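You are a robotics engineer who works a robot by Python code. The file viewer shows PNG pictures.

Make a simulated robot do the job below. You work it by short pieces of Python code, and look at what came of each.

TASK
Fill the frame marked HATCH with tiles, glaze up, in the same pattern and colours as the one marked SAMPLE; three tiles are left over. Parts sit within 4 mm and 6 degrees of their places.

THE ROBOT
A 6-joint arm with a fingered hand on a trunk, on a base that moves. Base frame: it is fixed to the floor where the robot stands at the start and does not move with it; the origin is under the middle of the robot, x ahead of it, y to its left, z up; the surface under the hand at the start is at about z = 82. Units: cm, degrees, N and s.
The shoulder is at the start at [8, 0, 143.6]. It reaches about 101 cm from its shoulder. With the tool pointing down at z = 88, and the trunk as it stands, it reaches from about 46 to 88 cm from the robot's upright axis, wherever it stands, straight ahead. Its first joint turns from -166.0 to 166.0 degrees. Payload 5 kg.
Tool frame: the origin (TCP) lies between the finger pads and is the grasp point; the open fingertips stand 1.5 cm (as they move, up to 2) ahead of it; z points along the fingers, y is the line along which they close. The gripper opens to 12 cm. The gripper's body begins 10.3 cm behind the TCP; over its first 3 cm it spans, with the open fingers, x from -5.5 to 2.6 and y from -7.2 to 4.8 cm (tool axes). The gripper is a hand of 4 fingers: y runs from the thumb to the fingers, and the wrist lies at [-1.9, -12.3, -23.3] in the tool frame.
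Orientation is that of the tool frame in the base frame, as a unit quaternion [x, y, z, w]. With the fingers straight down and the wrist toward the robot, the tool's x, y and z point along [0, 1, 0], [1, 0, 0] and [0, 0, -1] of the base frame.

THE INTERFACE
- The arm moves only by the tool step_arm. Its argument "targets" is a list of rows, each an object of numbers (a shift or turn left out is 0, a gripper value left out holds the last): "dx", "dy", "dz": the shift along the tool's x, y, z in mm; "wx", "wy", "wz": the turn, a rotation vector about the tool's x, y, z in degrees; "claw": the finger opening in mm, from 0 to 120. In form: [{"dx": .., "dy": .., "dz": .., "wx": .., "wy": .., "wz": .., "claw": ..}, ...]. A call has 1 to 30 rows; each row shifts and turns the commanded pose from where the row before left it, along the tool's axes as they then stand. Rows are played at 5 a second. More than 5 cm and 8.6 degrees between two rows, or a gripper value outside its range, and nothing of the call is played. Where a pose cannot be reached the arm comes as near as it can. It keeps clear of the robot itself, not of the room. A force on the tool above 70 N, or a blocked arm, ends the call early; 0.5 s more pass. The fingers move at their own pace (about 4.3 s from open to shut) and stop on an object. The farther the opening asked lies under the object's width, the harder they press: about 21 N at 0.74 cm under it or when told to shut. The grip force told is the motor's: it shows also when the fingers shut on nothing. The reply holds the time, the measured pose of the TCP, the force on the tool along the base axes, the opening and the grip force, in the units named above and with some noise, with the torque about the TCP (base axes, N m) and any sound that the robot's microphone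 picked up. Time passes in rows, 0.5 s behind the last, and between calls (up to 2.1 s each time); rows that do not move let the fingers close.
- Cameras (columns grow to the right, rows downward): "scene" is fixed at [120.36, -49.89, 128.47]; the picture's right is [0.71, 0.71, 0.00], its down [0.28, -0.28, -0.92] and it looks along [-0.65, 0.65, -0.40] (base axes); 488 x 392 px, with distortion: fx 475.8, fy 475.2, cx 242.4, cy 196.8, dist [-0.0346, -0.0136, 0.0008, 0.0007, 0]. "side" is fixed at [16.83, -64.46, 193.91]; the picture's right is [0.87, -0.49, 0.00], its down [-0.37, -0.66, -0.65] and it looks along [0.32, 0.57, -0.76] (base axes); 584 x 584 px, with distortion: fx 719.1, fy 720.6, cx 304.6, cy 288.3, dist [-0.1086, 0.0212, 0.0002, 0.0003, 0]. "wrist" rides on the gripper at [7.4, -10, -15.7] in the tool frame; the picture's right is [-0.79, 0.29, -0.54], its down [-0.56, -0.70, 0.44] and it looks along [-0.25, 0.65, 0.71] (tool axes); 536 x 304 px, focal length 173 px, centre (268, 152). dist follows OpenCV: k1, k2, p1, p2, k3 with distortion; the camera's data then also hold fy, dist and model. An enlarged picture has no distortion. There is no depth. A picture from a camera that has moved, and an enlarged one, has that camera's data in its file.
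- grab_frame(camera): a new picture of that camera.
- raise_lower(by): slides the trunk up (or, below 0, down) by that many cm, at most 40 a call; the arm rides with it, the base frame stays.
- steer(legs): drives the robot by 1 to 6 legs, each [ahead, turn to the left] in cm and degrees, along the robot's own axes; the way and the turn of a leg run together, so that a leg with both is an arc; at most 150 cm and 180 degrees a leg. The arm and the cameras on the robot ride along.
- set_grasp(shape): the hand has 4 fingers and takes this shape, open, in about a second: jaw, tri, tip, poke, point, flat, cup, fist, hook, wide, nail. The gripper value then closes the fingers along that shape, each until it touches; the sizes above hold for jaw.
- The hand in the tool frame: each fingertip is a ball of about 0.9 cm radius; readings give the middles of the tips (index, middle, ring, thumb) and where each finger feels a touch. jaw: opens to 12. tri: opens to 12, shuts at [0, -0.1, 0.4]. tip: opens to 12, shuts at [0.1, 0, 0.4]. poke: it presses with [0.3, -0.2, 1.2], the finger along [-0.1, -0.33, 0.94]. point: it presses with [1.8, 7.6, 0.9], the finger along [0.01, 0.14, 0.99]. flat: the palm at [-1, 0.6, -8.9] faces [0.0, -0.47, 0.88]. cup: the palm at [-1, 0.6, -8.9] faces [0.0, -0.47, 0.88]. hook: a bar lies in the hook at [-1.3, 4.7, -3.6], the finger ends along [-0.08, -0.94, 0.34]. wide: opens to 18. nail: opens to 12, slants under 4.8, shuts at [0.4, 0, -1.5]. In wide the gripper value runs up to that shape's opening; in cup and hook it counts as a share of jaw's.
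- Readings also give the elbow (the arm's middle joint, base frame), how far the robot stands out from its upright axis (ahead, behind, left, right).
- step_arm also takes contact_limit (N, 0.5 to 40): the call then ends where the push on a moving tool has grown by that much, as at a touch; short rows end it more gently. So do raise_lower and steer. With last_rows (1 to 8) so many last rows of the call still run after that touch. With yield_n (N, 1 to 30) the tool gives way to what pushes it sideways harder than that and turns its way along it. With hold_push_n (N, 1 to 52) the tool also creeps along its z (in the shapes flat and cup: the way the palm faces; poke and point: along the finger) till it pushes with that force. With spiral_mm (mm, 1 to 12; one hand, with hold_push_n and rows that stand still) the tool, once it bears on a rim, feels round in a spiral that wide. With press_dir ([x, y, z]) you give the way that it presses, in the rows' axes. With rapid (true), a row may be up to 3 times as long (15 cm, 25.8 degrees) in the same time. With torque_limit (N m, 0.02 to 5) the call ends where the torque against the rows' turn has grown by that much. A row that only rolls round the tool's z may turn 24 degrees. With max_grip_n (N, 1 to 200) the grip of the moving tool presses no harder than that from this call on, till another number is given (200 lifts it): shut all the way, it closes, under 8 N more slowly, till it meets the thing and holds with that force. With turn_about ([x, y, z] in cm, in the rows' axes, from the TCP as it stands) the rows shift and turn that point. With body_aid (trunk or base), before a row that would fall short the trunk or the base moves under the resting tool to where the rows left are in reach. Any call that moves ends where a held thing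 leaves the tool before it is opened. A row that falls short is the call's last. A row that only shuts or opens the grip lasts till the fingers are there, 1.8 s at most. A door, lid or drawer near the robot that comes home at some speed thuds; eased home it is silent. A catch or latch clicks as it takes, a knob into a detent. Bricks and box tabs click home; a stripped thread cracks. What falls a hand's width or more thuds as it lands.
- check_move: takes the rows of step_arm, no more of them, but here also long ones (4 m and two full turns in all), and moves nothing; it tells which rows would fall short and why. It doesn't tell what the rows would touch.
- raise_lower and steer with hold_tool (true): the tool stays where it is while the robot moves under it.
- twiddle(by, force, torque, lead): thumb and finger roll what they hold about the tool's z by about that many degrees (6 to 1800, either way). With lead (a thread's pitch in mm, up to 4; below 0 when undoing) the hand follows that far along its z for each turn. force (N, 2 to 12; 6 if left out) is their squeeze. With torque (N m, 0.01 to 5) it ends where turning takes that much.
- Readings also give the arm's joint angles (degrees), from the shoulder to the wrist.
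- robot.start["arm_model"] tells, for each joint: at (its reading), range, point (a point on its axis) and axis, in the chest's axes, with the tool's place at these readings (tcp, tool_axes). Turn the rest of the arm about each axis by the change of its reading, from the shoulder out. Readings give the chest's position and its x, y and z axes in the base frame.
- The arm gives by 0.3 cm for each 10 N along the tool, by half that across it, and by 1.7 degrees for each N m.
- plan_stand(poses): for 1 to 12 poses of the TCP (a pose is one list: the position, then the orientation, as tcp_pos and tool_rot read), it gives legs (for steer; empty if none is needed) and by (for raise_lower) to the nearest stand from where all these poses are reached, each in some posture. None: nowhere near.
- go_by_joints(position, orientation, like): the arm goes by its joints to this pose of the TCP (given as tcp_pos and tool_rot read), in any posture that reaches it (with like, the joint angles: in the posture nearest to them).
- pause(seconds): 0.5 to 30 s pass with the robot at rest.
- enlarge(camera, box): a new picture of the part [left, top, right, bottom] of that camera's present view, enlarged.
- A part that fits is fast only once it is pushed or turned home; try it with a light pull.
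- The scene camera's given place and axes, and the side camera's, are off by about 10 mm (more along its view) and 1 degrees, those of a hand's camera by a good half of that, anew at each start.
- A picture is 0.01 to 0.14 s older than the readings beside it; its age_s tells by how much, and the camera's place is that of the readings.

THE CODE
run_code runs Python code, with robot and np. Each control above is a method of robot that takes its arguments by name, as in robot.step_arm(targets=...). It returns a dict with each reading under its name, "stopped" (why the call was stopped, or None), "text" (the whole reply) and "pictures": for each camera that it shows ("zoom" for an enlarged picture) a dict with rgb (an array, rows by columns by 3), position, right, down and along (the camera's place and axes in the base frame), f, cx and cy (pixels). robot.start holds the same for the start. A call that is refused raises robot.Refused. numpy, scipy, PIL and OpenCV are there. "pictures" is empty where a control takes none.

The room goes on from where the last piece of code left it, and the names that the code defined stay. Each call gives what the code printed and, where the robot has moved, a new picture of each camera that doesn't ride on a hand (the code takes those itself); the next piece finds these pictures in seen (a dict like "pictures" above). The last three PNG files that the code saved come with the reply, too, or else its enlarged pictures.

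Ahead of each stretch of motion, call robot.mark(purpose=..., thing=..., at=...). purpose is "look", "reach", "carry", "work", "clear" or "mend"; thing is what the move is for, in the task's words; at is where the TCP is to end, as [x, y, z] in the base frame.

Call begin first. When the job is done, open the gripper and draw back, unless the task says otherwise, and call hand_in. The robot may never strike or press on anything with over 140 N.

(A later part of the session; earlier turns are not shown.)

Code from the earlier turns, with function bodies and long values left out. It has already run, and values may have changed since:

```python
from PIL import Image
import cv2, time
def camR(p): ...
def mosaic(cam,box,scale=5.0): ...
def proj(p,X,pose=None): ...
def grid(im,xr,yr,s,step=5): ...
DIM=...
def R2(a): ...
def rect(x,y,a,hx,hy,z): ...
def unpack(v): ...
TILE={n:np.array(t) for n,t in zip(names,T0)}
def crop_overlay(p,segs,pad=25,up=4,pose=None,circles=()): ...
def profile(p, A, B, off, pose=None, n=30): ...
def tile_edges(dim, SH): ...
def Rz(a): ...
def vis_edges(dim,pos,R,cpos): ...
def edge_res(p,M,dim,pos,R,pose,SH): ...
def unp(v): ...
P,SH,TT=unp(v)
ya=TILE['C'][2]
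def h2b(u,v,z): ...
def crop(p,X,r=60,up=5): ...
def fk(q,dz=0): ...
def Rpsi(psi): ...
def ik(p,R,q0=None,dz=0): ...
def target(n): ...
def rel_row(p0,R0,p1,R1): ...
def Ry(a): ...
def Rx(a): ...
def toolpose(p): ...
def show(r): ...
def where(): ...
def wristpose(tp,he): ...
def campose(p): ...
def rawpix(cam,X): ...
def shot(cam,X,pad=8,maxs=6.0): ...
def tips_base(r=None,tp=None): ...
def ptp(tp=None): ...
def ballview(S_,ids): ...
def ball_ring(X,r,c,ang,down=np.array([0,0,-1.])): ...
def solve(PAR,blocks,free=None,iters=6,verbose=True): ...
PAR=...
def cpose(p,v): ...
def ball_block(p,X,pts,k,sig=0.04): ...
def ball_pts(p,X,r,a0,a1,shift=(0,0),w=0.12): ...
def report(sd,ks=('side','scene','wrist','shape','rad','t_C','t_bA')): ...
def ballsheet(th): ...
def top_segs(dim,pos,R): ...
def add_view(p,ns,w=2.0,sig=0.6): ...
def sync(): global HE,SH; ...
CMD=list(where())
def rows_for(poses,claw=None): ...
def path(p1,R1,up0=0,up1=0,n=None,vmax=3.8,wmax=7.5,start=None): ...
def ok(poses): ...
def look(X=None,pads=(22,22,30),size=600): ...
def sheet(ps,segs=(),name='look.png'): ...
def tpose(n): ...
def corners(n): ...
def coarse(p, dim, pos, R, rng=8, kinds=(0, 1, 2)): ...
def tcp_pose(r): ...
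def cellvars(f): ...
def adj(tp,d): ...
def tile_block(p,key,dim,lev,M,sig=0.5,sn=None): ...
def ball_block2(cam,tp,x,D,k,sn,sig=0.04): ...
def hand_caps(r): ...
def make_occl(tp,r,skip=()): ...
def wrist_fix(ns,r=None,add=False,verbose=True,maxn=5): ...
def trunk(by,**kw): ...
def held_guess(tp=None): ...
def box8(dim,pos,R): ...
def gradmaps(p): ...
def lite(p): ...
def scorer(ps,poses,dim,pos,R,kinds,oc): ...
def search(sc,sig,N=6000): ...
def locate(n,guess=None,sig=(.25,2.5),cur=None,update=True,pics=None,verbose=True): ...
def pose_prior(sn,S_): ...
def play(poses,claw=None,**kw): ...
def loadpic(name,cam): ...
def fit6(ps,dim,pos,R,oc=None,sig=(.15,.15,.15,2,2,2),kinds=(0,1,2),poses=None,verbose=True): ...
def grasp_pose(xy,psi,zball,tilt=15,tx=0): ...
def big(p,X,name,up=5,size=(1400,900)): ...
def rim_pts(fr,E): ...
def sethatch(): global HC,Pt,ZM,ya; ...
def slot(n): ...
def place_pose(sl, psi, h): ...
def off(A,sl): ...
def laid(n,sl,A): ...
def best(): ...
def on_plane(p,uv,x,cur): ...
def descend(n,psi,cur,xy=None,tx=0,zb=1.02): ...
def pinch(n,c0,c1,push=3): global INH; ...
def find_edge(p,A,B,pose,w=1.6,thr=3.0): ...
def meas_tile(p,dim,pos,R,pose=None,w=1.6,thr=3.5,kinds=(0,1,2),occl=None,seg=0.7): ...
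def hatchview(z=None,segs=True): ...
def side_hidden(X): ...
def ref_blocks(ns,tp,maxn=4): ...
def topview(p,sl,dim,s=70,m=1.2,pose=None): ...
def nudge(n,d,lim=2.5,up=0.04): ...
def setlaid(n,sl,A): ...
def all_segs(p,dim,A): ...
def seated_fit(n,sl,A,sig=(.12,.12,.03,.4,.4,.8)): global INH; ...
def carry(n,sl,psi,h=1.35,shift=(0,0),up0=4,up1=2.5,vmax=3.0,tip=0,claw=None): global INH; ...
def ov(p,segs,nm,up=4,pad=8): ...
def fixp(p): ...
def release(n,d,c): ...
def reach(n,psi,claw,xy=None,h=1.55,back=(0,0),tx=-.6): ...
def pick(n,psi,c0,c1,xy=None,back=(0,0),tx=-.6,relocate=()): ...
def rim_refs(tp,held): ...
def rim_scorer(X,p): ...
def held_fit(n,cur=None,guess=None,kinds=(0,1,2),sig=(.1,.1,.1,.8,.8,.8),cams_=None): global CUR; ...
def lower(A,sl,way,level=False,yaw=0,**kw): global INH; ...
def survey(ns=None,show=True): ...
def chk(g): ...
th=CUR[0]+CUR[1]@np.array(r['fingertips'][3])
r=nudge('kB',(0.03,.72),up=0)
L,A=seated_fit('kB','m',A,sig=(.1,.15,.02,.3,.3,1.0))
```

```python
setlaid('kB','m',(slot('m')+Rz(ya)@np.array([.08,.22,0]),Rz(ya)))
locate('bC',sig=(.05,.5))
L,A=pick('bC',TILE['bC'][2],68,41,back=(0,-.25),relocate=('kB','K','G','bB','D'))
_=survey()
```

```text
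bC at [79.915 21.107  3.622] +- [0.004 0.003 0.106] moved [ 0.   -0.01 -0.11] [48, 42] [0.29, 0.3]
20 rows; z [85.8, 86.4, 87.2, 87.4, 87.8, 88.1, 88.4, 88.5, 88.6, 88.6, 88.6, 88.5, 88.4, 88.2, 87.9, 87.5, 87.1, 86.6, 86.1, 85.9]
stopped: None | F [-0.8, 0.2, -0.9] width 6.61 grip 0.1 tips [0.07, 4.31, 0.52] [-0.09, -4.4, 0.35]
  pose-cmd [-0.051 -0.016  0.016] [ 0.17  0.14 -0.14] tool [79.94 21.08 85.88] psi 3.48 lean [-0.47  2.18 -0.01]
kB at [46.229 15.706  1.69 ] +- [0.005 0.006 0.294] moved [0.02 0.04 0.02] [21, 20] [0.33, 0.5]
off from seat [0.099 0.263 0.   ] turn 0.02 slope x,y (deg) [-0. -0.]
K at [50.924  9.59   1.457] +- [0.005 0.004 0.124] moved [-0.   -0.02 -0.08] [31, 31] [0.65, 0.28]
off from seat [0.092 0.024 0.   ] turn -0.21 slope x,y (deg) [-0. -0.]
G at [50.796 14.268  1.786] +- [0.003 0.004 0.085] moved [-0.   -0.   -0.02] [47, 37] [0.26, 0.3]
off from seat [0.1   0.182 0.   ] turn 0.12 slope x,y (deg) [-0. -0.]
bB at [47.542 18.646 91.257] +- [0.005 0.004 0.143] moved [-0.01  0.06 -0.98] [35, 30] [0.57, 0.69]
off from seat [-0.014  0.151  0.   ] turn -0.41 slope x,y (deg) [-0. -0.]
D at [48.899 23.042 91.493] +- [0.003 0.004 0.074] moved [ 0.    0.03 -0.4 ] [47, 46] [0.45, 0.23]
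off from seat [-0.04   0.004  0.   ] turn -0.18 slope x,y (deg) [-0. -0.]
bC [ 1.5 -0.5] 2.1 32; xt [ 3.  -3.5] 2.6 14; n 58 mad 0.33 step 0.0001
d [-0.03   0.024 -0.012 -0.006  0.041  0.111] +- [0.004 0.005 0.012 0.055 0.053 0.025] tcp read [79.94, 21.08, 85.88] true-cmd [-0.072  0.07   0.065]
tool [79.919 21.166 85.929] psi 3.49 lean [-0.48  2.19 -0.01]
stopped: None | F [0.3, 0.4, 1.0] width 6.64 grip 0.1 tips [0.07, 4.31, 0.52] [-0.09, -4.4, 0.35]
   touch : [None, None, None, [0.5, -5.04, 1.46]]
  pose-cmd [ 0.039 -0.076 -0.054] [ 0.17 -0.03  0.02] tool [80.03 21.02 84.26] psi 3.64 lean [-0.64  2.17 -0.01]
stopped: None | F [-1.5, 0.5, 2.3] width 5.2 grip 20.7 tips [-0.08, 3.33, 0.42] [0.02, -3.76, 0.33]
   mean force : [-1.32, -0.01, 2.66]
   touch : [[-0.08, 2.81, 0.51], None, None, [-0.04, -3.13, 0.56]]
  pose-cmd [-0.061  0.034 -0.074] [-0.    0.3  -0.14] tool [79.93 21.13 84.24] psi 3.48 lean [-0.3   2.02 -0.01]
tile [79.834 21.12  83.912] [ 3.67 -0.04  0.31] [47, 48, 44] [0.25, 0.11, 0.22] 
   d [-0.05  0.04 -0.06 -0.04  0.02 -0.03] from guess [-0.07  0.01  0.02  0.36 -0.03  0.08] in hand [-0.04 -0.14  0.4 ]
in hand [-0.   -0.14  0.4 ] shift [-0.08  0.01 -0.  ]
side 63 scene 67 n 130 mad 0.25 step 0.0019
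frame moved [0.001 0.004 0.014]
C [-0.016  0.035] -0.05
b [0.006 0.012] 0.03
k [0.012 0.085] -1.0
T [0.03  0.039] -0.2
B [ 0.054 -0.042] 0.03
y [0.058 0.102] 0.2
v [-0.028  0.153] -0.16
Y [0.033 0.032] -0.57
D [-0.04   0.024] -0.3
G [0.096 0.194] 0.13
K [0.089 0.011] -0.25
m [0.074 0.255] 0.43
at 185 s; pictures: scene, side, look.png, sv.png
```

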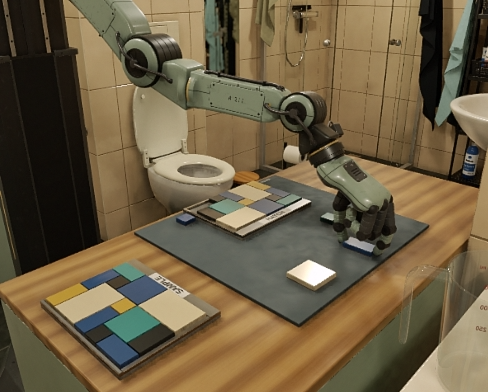

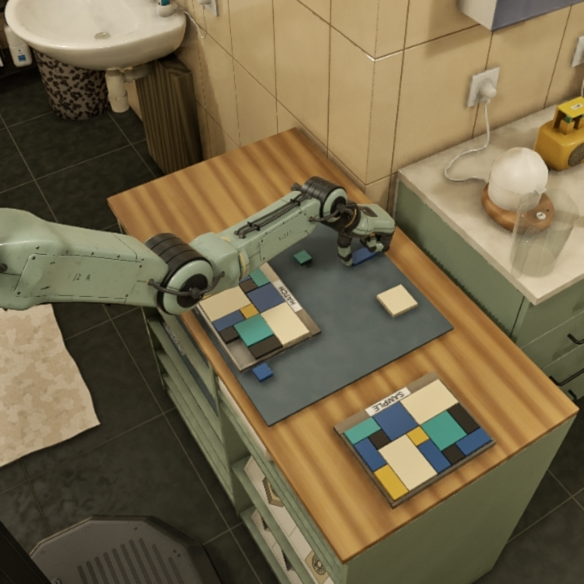

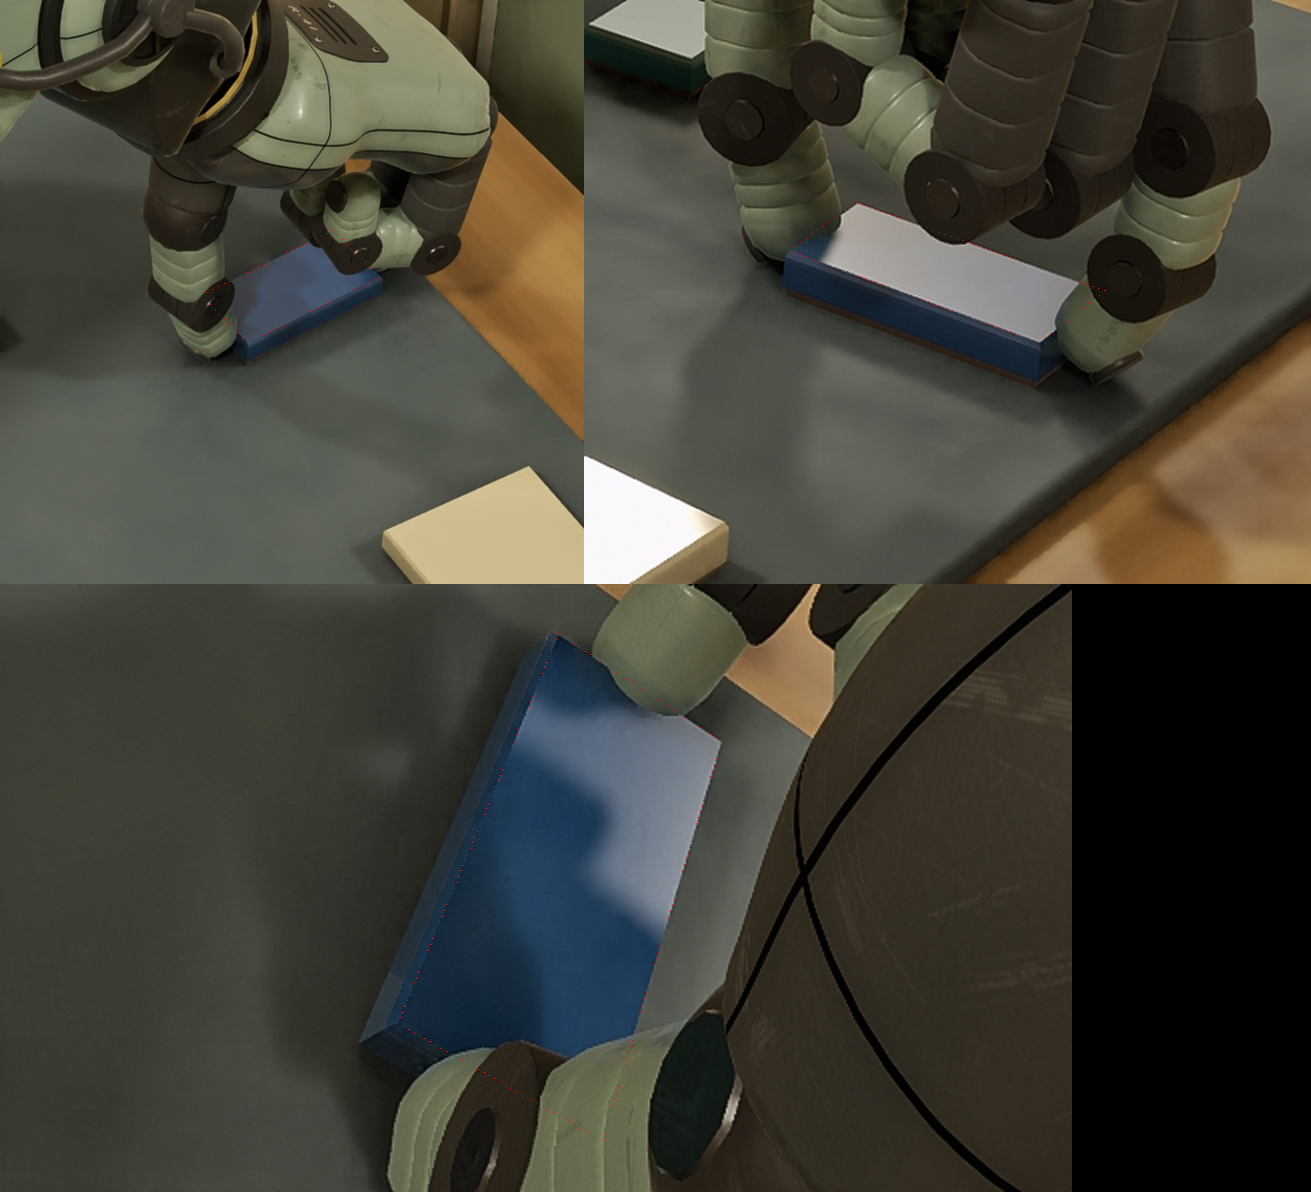

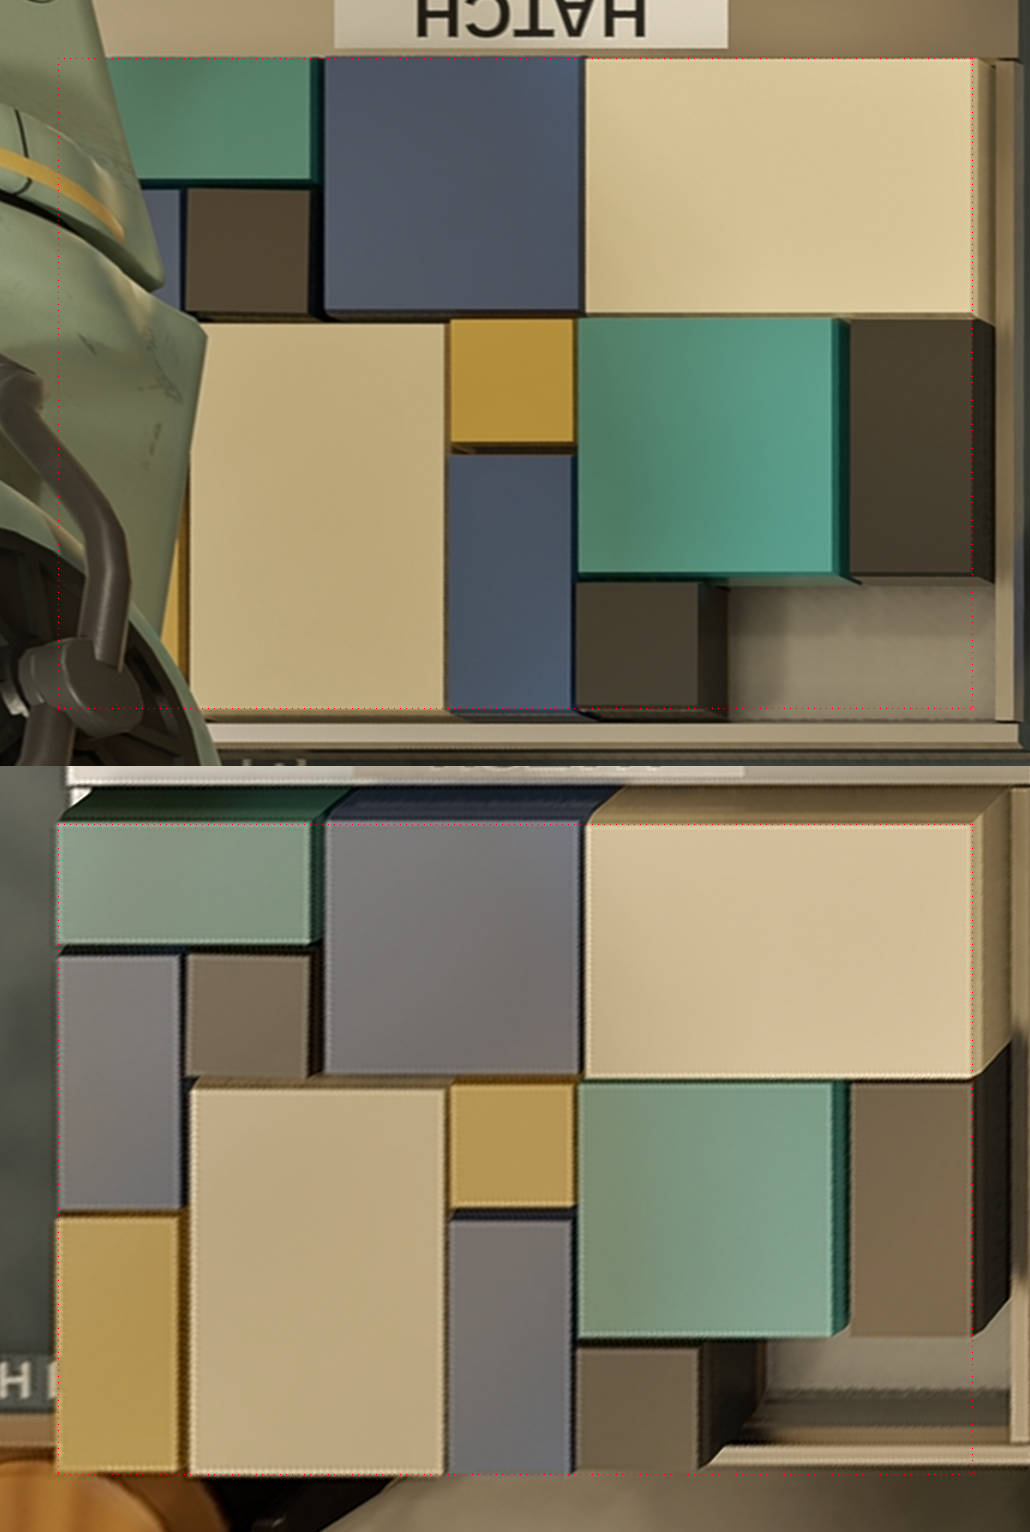

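```python
L,A=carry('bC','h',91.67,h=1.65,shift=(0.1,0.03),up0=5.0,up1=3,tip=-3)
```

```text
21 rows; z [84.4, 84.7, 85.2, 85.4, 86.1, 86.9, 87.5, 88.0, 88.4, 88.6, 88.8, 88.9, 88.9, 88.8, 88.7, 88.4, 88.1, 87.8, 87.3, 86.8, 86.6]
stopped: None | F [-0.2, 0.5, -0.4] width 5.13 grip 20.8 tips [-0.08, 3.33, 0.42] [0.02, -3.76, 0.33]
   touch : [[-0.11, 2.78, 0.48], None, None, [-0.1, -3.09, 0.55]]
  pose-cmd [ 0.038 -0.34  -0.403] [-0.13 -0.65  0.22] tool [46.38 10.74 86.18] psi 91.69 lean [-3.11  1.1  -0.03]
tile [46.483 10.741 85.661] [91.99 -3.39 -1.22] [55, 52, ('xb', 16), ('rim', 8), ('rim', 8), ('rim', 8)] [0.09, 0.2, 0.29, 0.6, 0.65, 0.17] 
   d [-0.   -0.16  0.03 -0.   -0.11 -0.04] from guess [ 0.02  0.04 -0.08  0.59 -0.65  0.07] in hand [-0.05 -0.11  0.46]
off from seat [ 0.209 -0.196  1.137] turn 0.32 slope x,y (deg) [1.1  3.43]
at 189 s; pictures: scene, side, look.png
```

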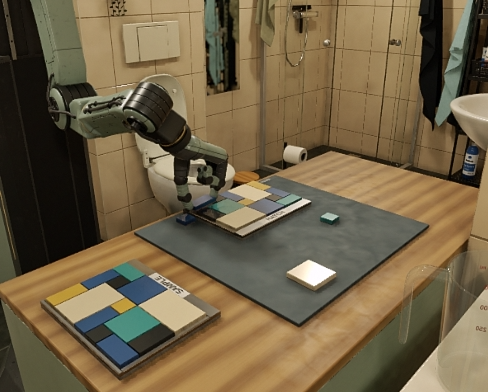

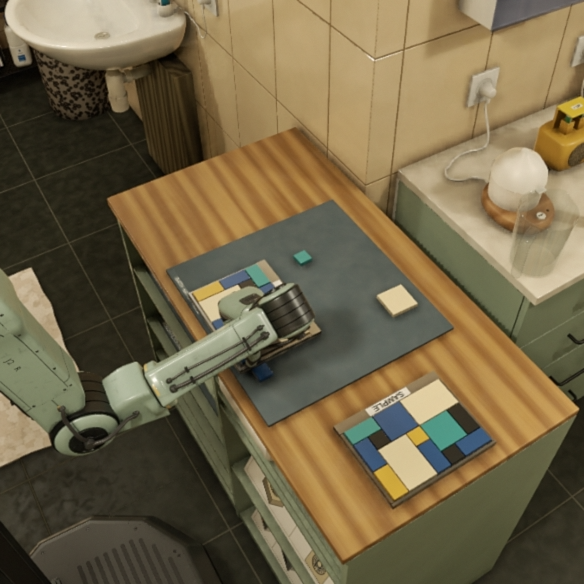

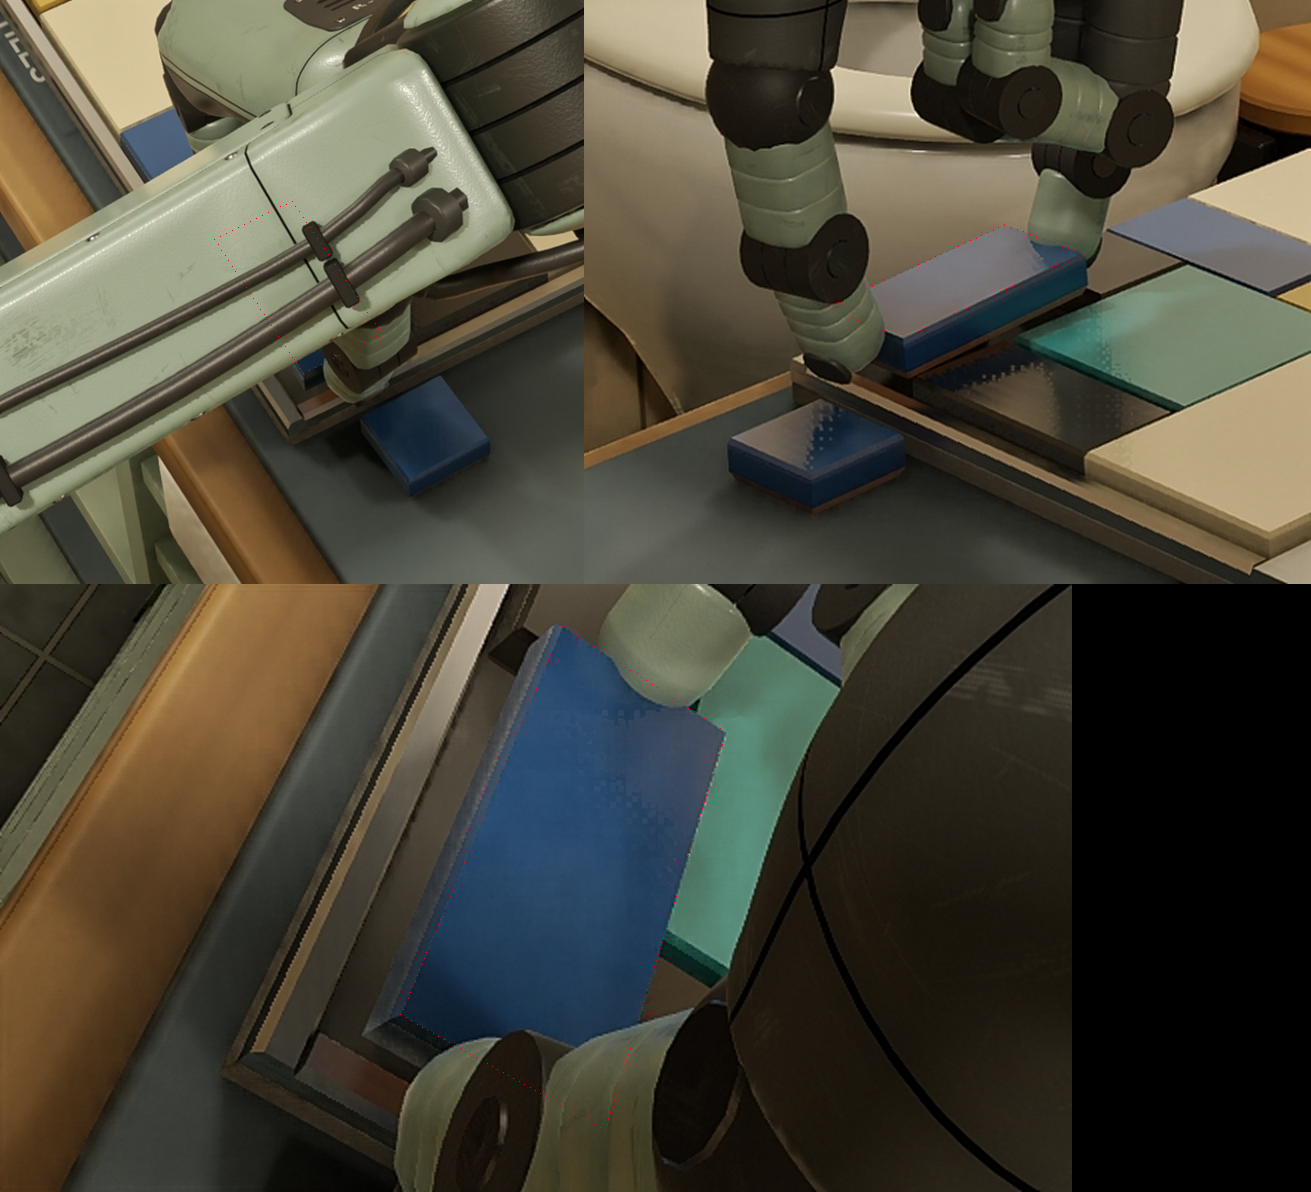

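```python
CMD[:]=list(CUR); INH=(CUR[1].T@(A[0]-CUR[0]),CUR[1].T@A[1])
R=Rz(-.3)@Ry(1.0)@CUR[1]; p=slot('h')-R@INH[0]
print('slope after',np.degrees(-(R@INH[1])[:2,2]).round(2))
assert abs(np.degrees((R@INH[1])[0,2]))<.5
r=play([(p+Rz(ya)@np.array(x),R) for x in[(.05,-.03,1.12),(.01,.03,.97),(.01,.03,.82)]],contact_limit=4)
L,A=held_fit('bC'); off(A,'h'); sheet(L,top_segs(DIM['bC'],*A))
```

```text
slope after [0.12 3.42]
stopped: None | F [0.6, 1.0, -0.1] width 5.13 grip 21.2 tips [-0.08, 3.33, 0.42] [0.02, -3.76, 0.33]
   touch : [[-0.14, 2.97, 0.67], None, None, [-0.08, -3.19, 0.54]]
  pose-cmd [-0.124 -0.005  0.029] [ 0.25  0.07 -0.1 ] tool [46.12 11.04 85.84] psi 91.31 lean [-3.35  2.25 -0.07]
tile [46.281 10.984 85.352] [91.45 -3.79 -0.19] [54, 46, ('kB', 9), ('xb', 18), ('rim', 7), ('rim', 8), ('rim', 8)] [0.1, 0.11, 0.3, 0.16, 0.67, 0.62, 0.14] 
   d [-0.02 -0.12 -0.11 -0.09  0.06  0.08] from guess [ 0.02  0.02 -0.05  0.07  0.02 -0.  ] in hand [-0.06 -0.1   0.48]
off from seat [0.014 0.053 0.828] turn -0.22 slope x,y (deg) [0.09 3.79]
at 190 s; pictures: scene, side, look.png
```

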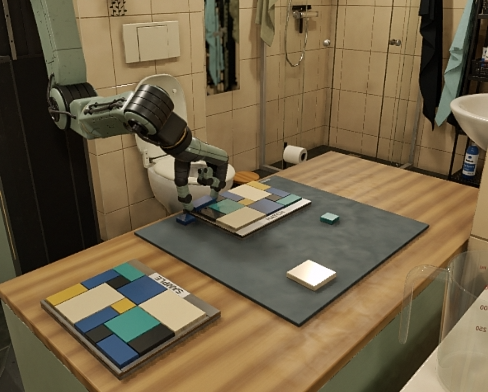

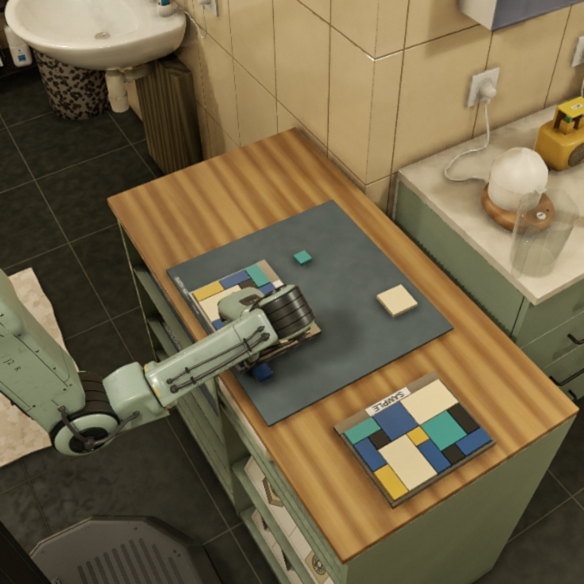

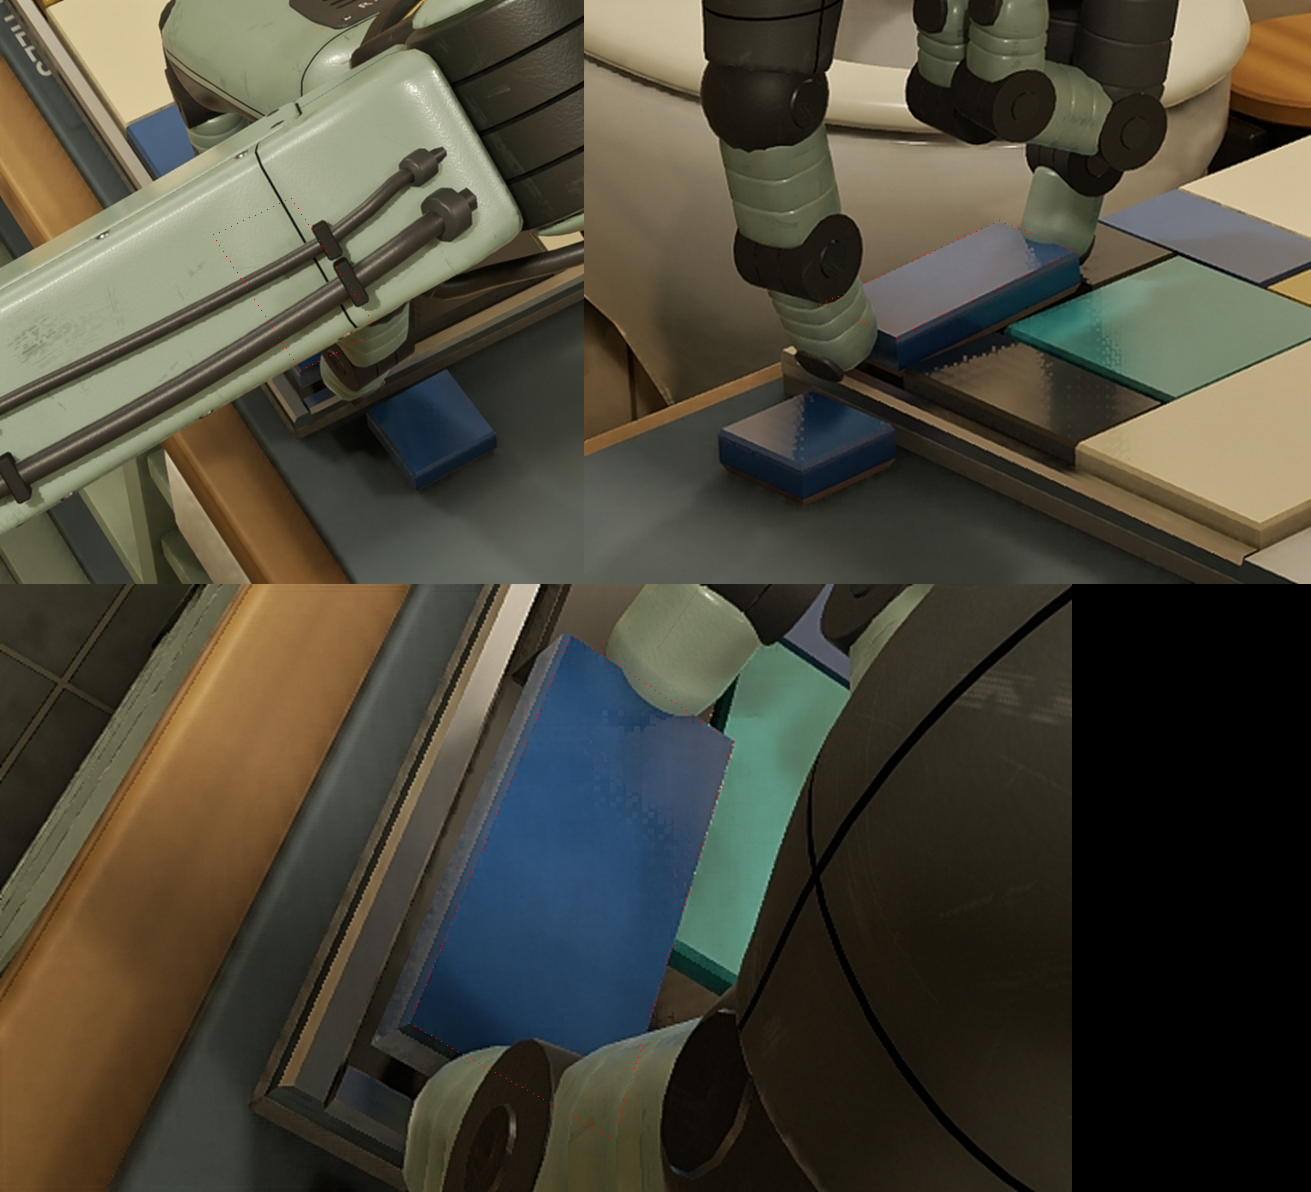

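```python
r=release('bC',(0,0,0),64)
L,A=seated_fit('bC','h',A,sig=(.08,.1,.03,.4,.4,.6))
```

```text
stopped: None | F [0.7, 0.2, -1.4] width 6.38 grip 0.0 tips [0.06, 4.04, 0.34] [-0.01, -4.21, 0.27]
   mean force : [-0.07, -0.05, 0.06]
  pose-cmd [-0.154  0.045  0.019] [ 0.36 -0.04 -0.1 ] tool [46.09 11.09 85.83] psi 91.31 lean [-3.46  2.14 -0.06]
tile [46.337 11.107 84.499] [92.37 -0.02  0.03] [44, 41, ('kB', 16), ('rim', 8), ('rim', 8), ('rim', 8)] [0.31, 0.72, 0.44, 0.3, 0.36, 0.12] 
   d [ 0.01 -0.1  -0.18 -0.02  0.02  0.08] from guess [ 0.07  0.18 -0.03  0.02  0.03  0.7 ] in hand [-0.14 -0.09  1.25]
off from seat [ 0.073  0.174 -0.025] turn 0.70 slope x,y (deg) [-0.03  0.02]
at 192 s; pictures: scene, side, tv.png, look.png
```

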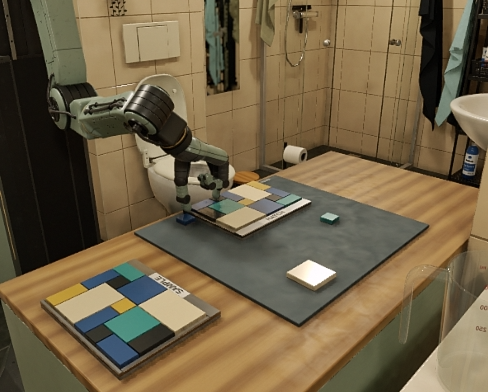

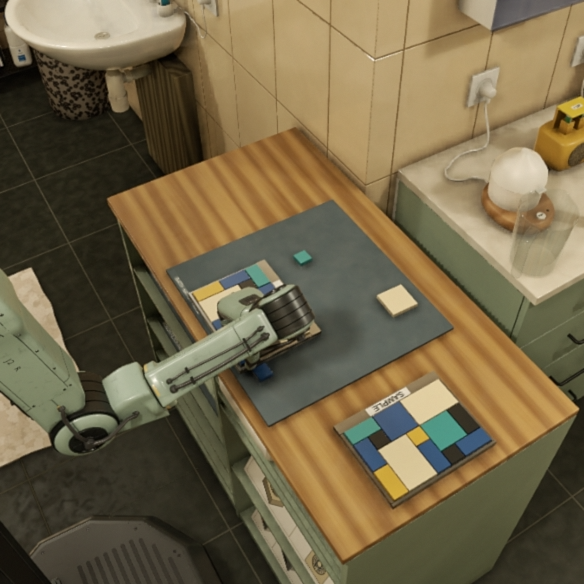

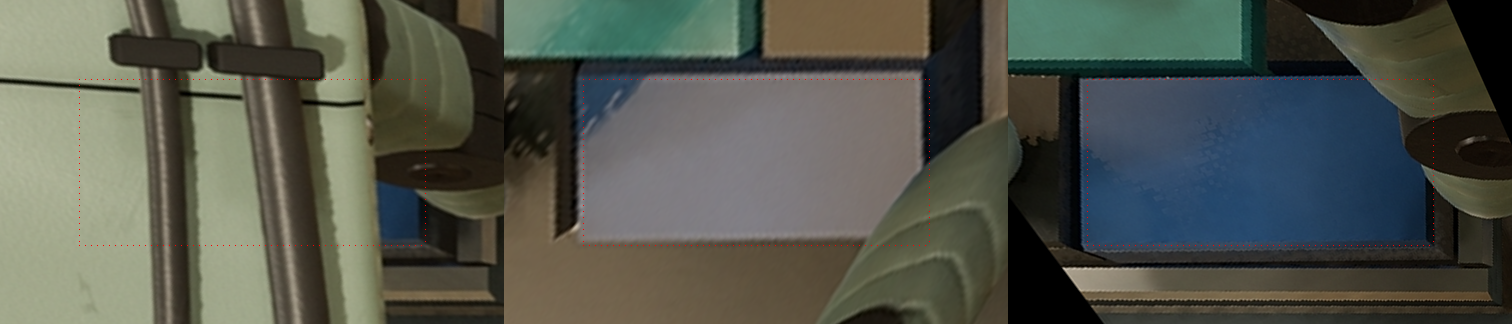

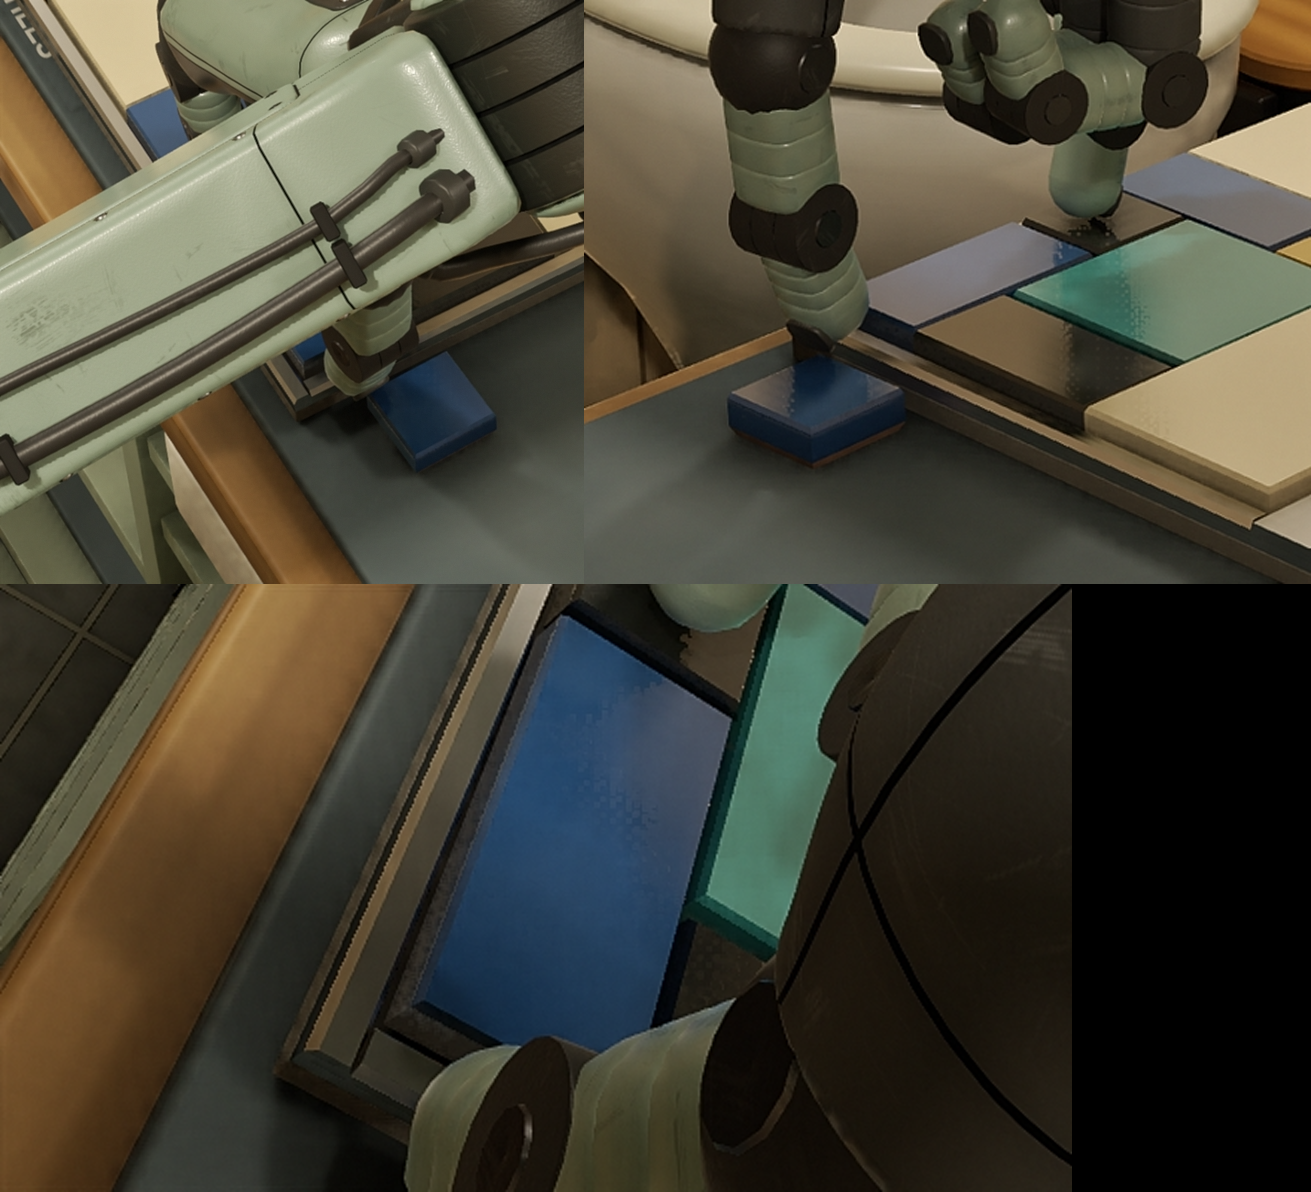

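```python
setlaid('bC','h',(slot('h')+Rz(ya)@np.array([.07,.1,0]),Rz(ya+90)))
CMD[:]=list(CUR); goal=np.array([48,23,103.]); 
for psi in (None,70,50,30):
    Rg=CMD[1] if psi is None else Rpsi(psi)
    ps=[(CMD[0]+[0,0,z],CMD[1]) for z in(.5,1.5)]; ps+=path(goal,Rg,up0=6,start=ps[-1])
    try: ok(ps); break
    except Exception as e: print(psi,str(e)[:150])
else: raise Exception('no way')
print(psi,len(ps))
robot.mark(purpose='clear',thing='frame marked HATCH',at=[float(v) for v in goal])
r=play(ps)
ps_=survey()
```

```text
None 10
stopped: None | F [0.2, -0.6, 0.8] width 6.38 grip 0.1 tips [0.06, 4.04, 0.34] [-0.01, -4.21, 0.27]
  pose-cmd [-0.07 -0.08 -0.1 ] [-0.09  0.15  0.16] tool [ 47.93  22.92 102.9 ] psi 91.43 lean [-3.35  2.25 -0.07]
side 71 scene 59 n 130 mad 0.27 step 0.0004
frame moved [ 0.003  0.004 -0.004]
C [-0.016  0.035] -0.06
b [-0.01   0.006] 0.33
k [0.012 0.085] -1.03
T [0.026 0.044] 0.02
B [ 0.054 -0.042] 0.03
y [0.058 0.102] 0.2
v [-0.028  0.155] -0.24
Y [0.04  0.054] -0.02
D [-0.035  0.028] -0.24
G [0.095 0.194] 0.11
K [0.064 0.011] -0.31
m [0.076 0.237] 0.2
h [0.054 0.132] 0.66
at 194 s; pictures: scene, side, sv.png
```

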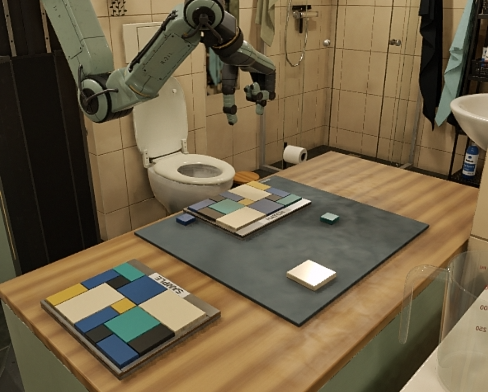

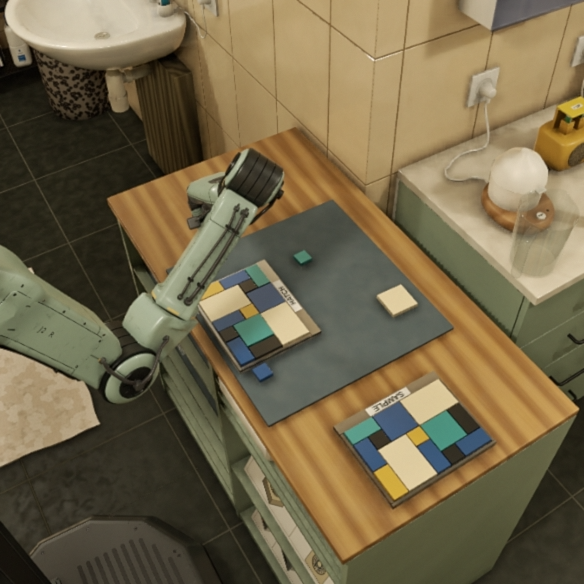

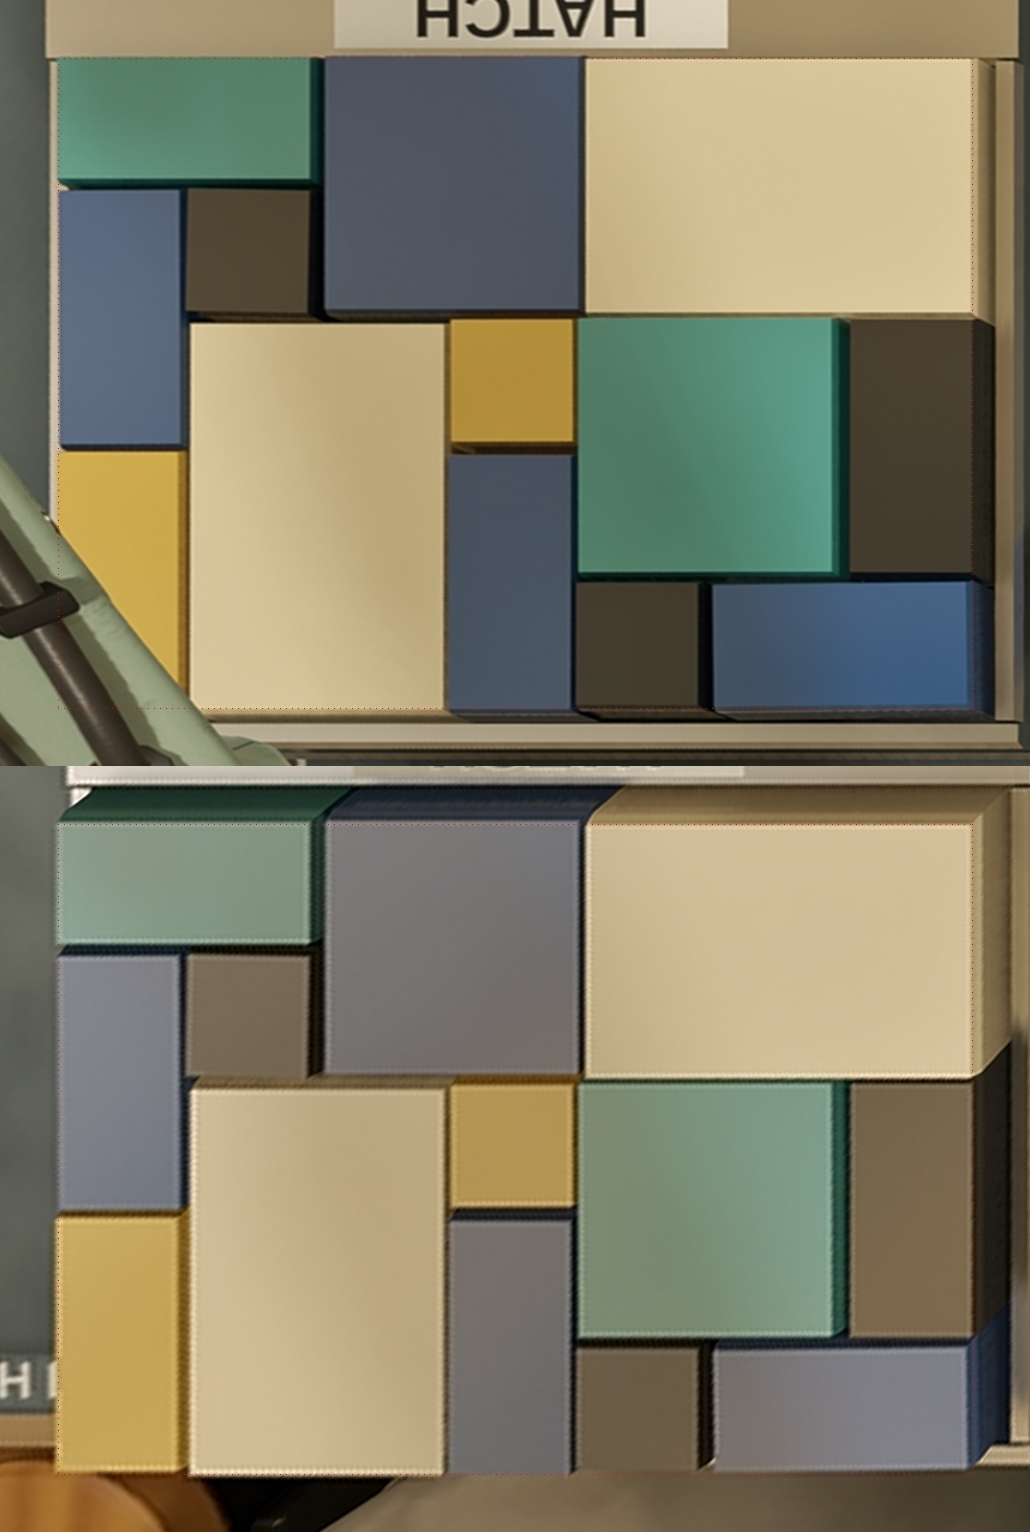

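```python
for n in('xt','xb','xc'): locate(n,sig=(.1,1))
def tv(p,c,yaw,s=32,m=3.2):
    us=np.arange(7.5+m,-7.5-1.5,-1/s); vs=np.arange(12,-12,-1/s)
    U_,V_=np.meshgrid(us,vs,indexing='ij'); X=np.stack([U_,V_,0*U_],-1)@Rz(yaw).T+c
    uv=proj(p,X).astype(np.float32); return cv2.remap(p['rgb'],uv[...,0],uv[...,1],cv2.INTER_CUBIC)
pS=mosaic('side',[325,360,505,515],4)
Image.fromarray(np.hstack([tv(ps_[0],np.r_[PAR['frame'][:2],SH['zc']],ya),tv(pS,np.r_[TILE['S'][:2],SH['zc']-.5],TILE['S'][2]+90)])).save('cmp.png')
```

```text
xt at [68.762 26.764  4.596] +- [0.004 0.005 0.247] moved [ 0.   -0.01 -0.02] [31, 30] [0.3, 0.11]
xb at [47.928  5.231  3.755] +- [0.004 0.004 0.211] moved [0.01 0.   0.08] [32, 32] [0.47, 0.2]
xc at [79.331  7.126 -0.323] +- [0.002 0.003 0.062] moved [ 0.01 -0.01 -0.  ] [64, 64] [0.14, 0.09]
at 194 s; pictures: cmp.png
```

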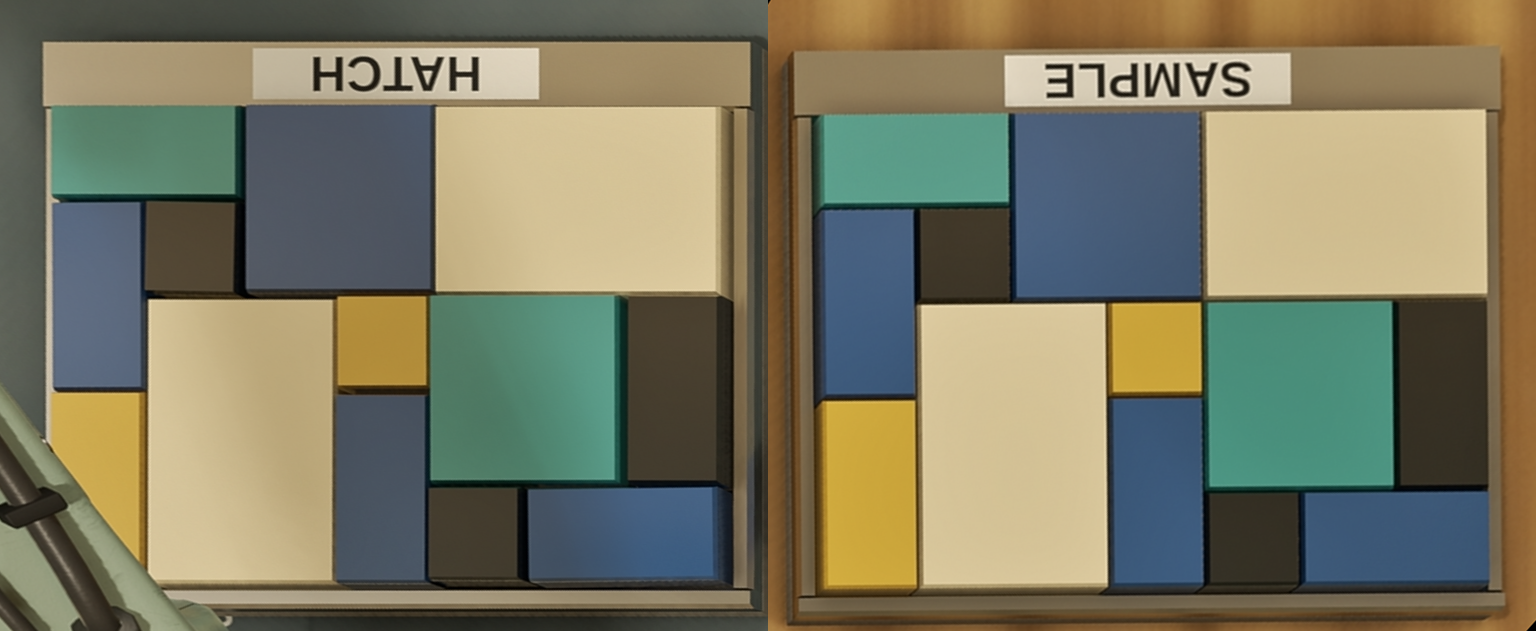

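Request:
hand_in()

```text
Handed in.
```

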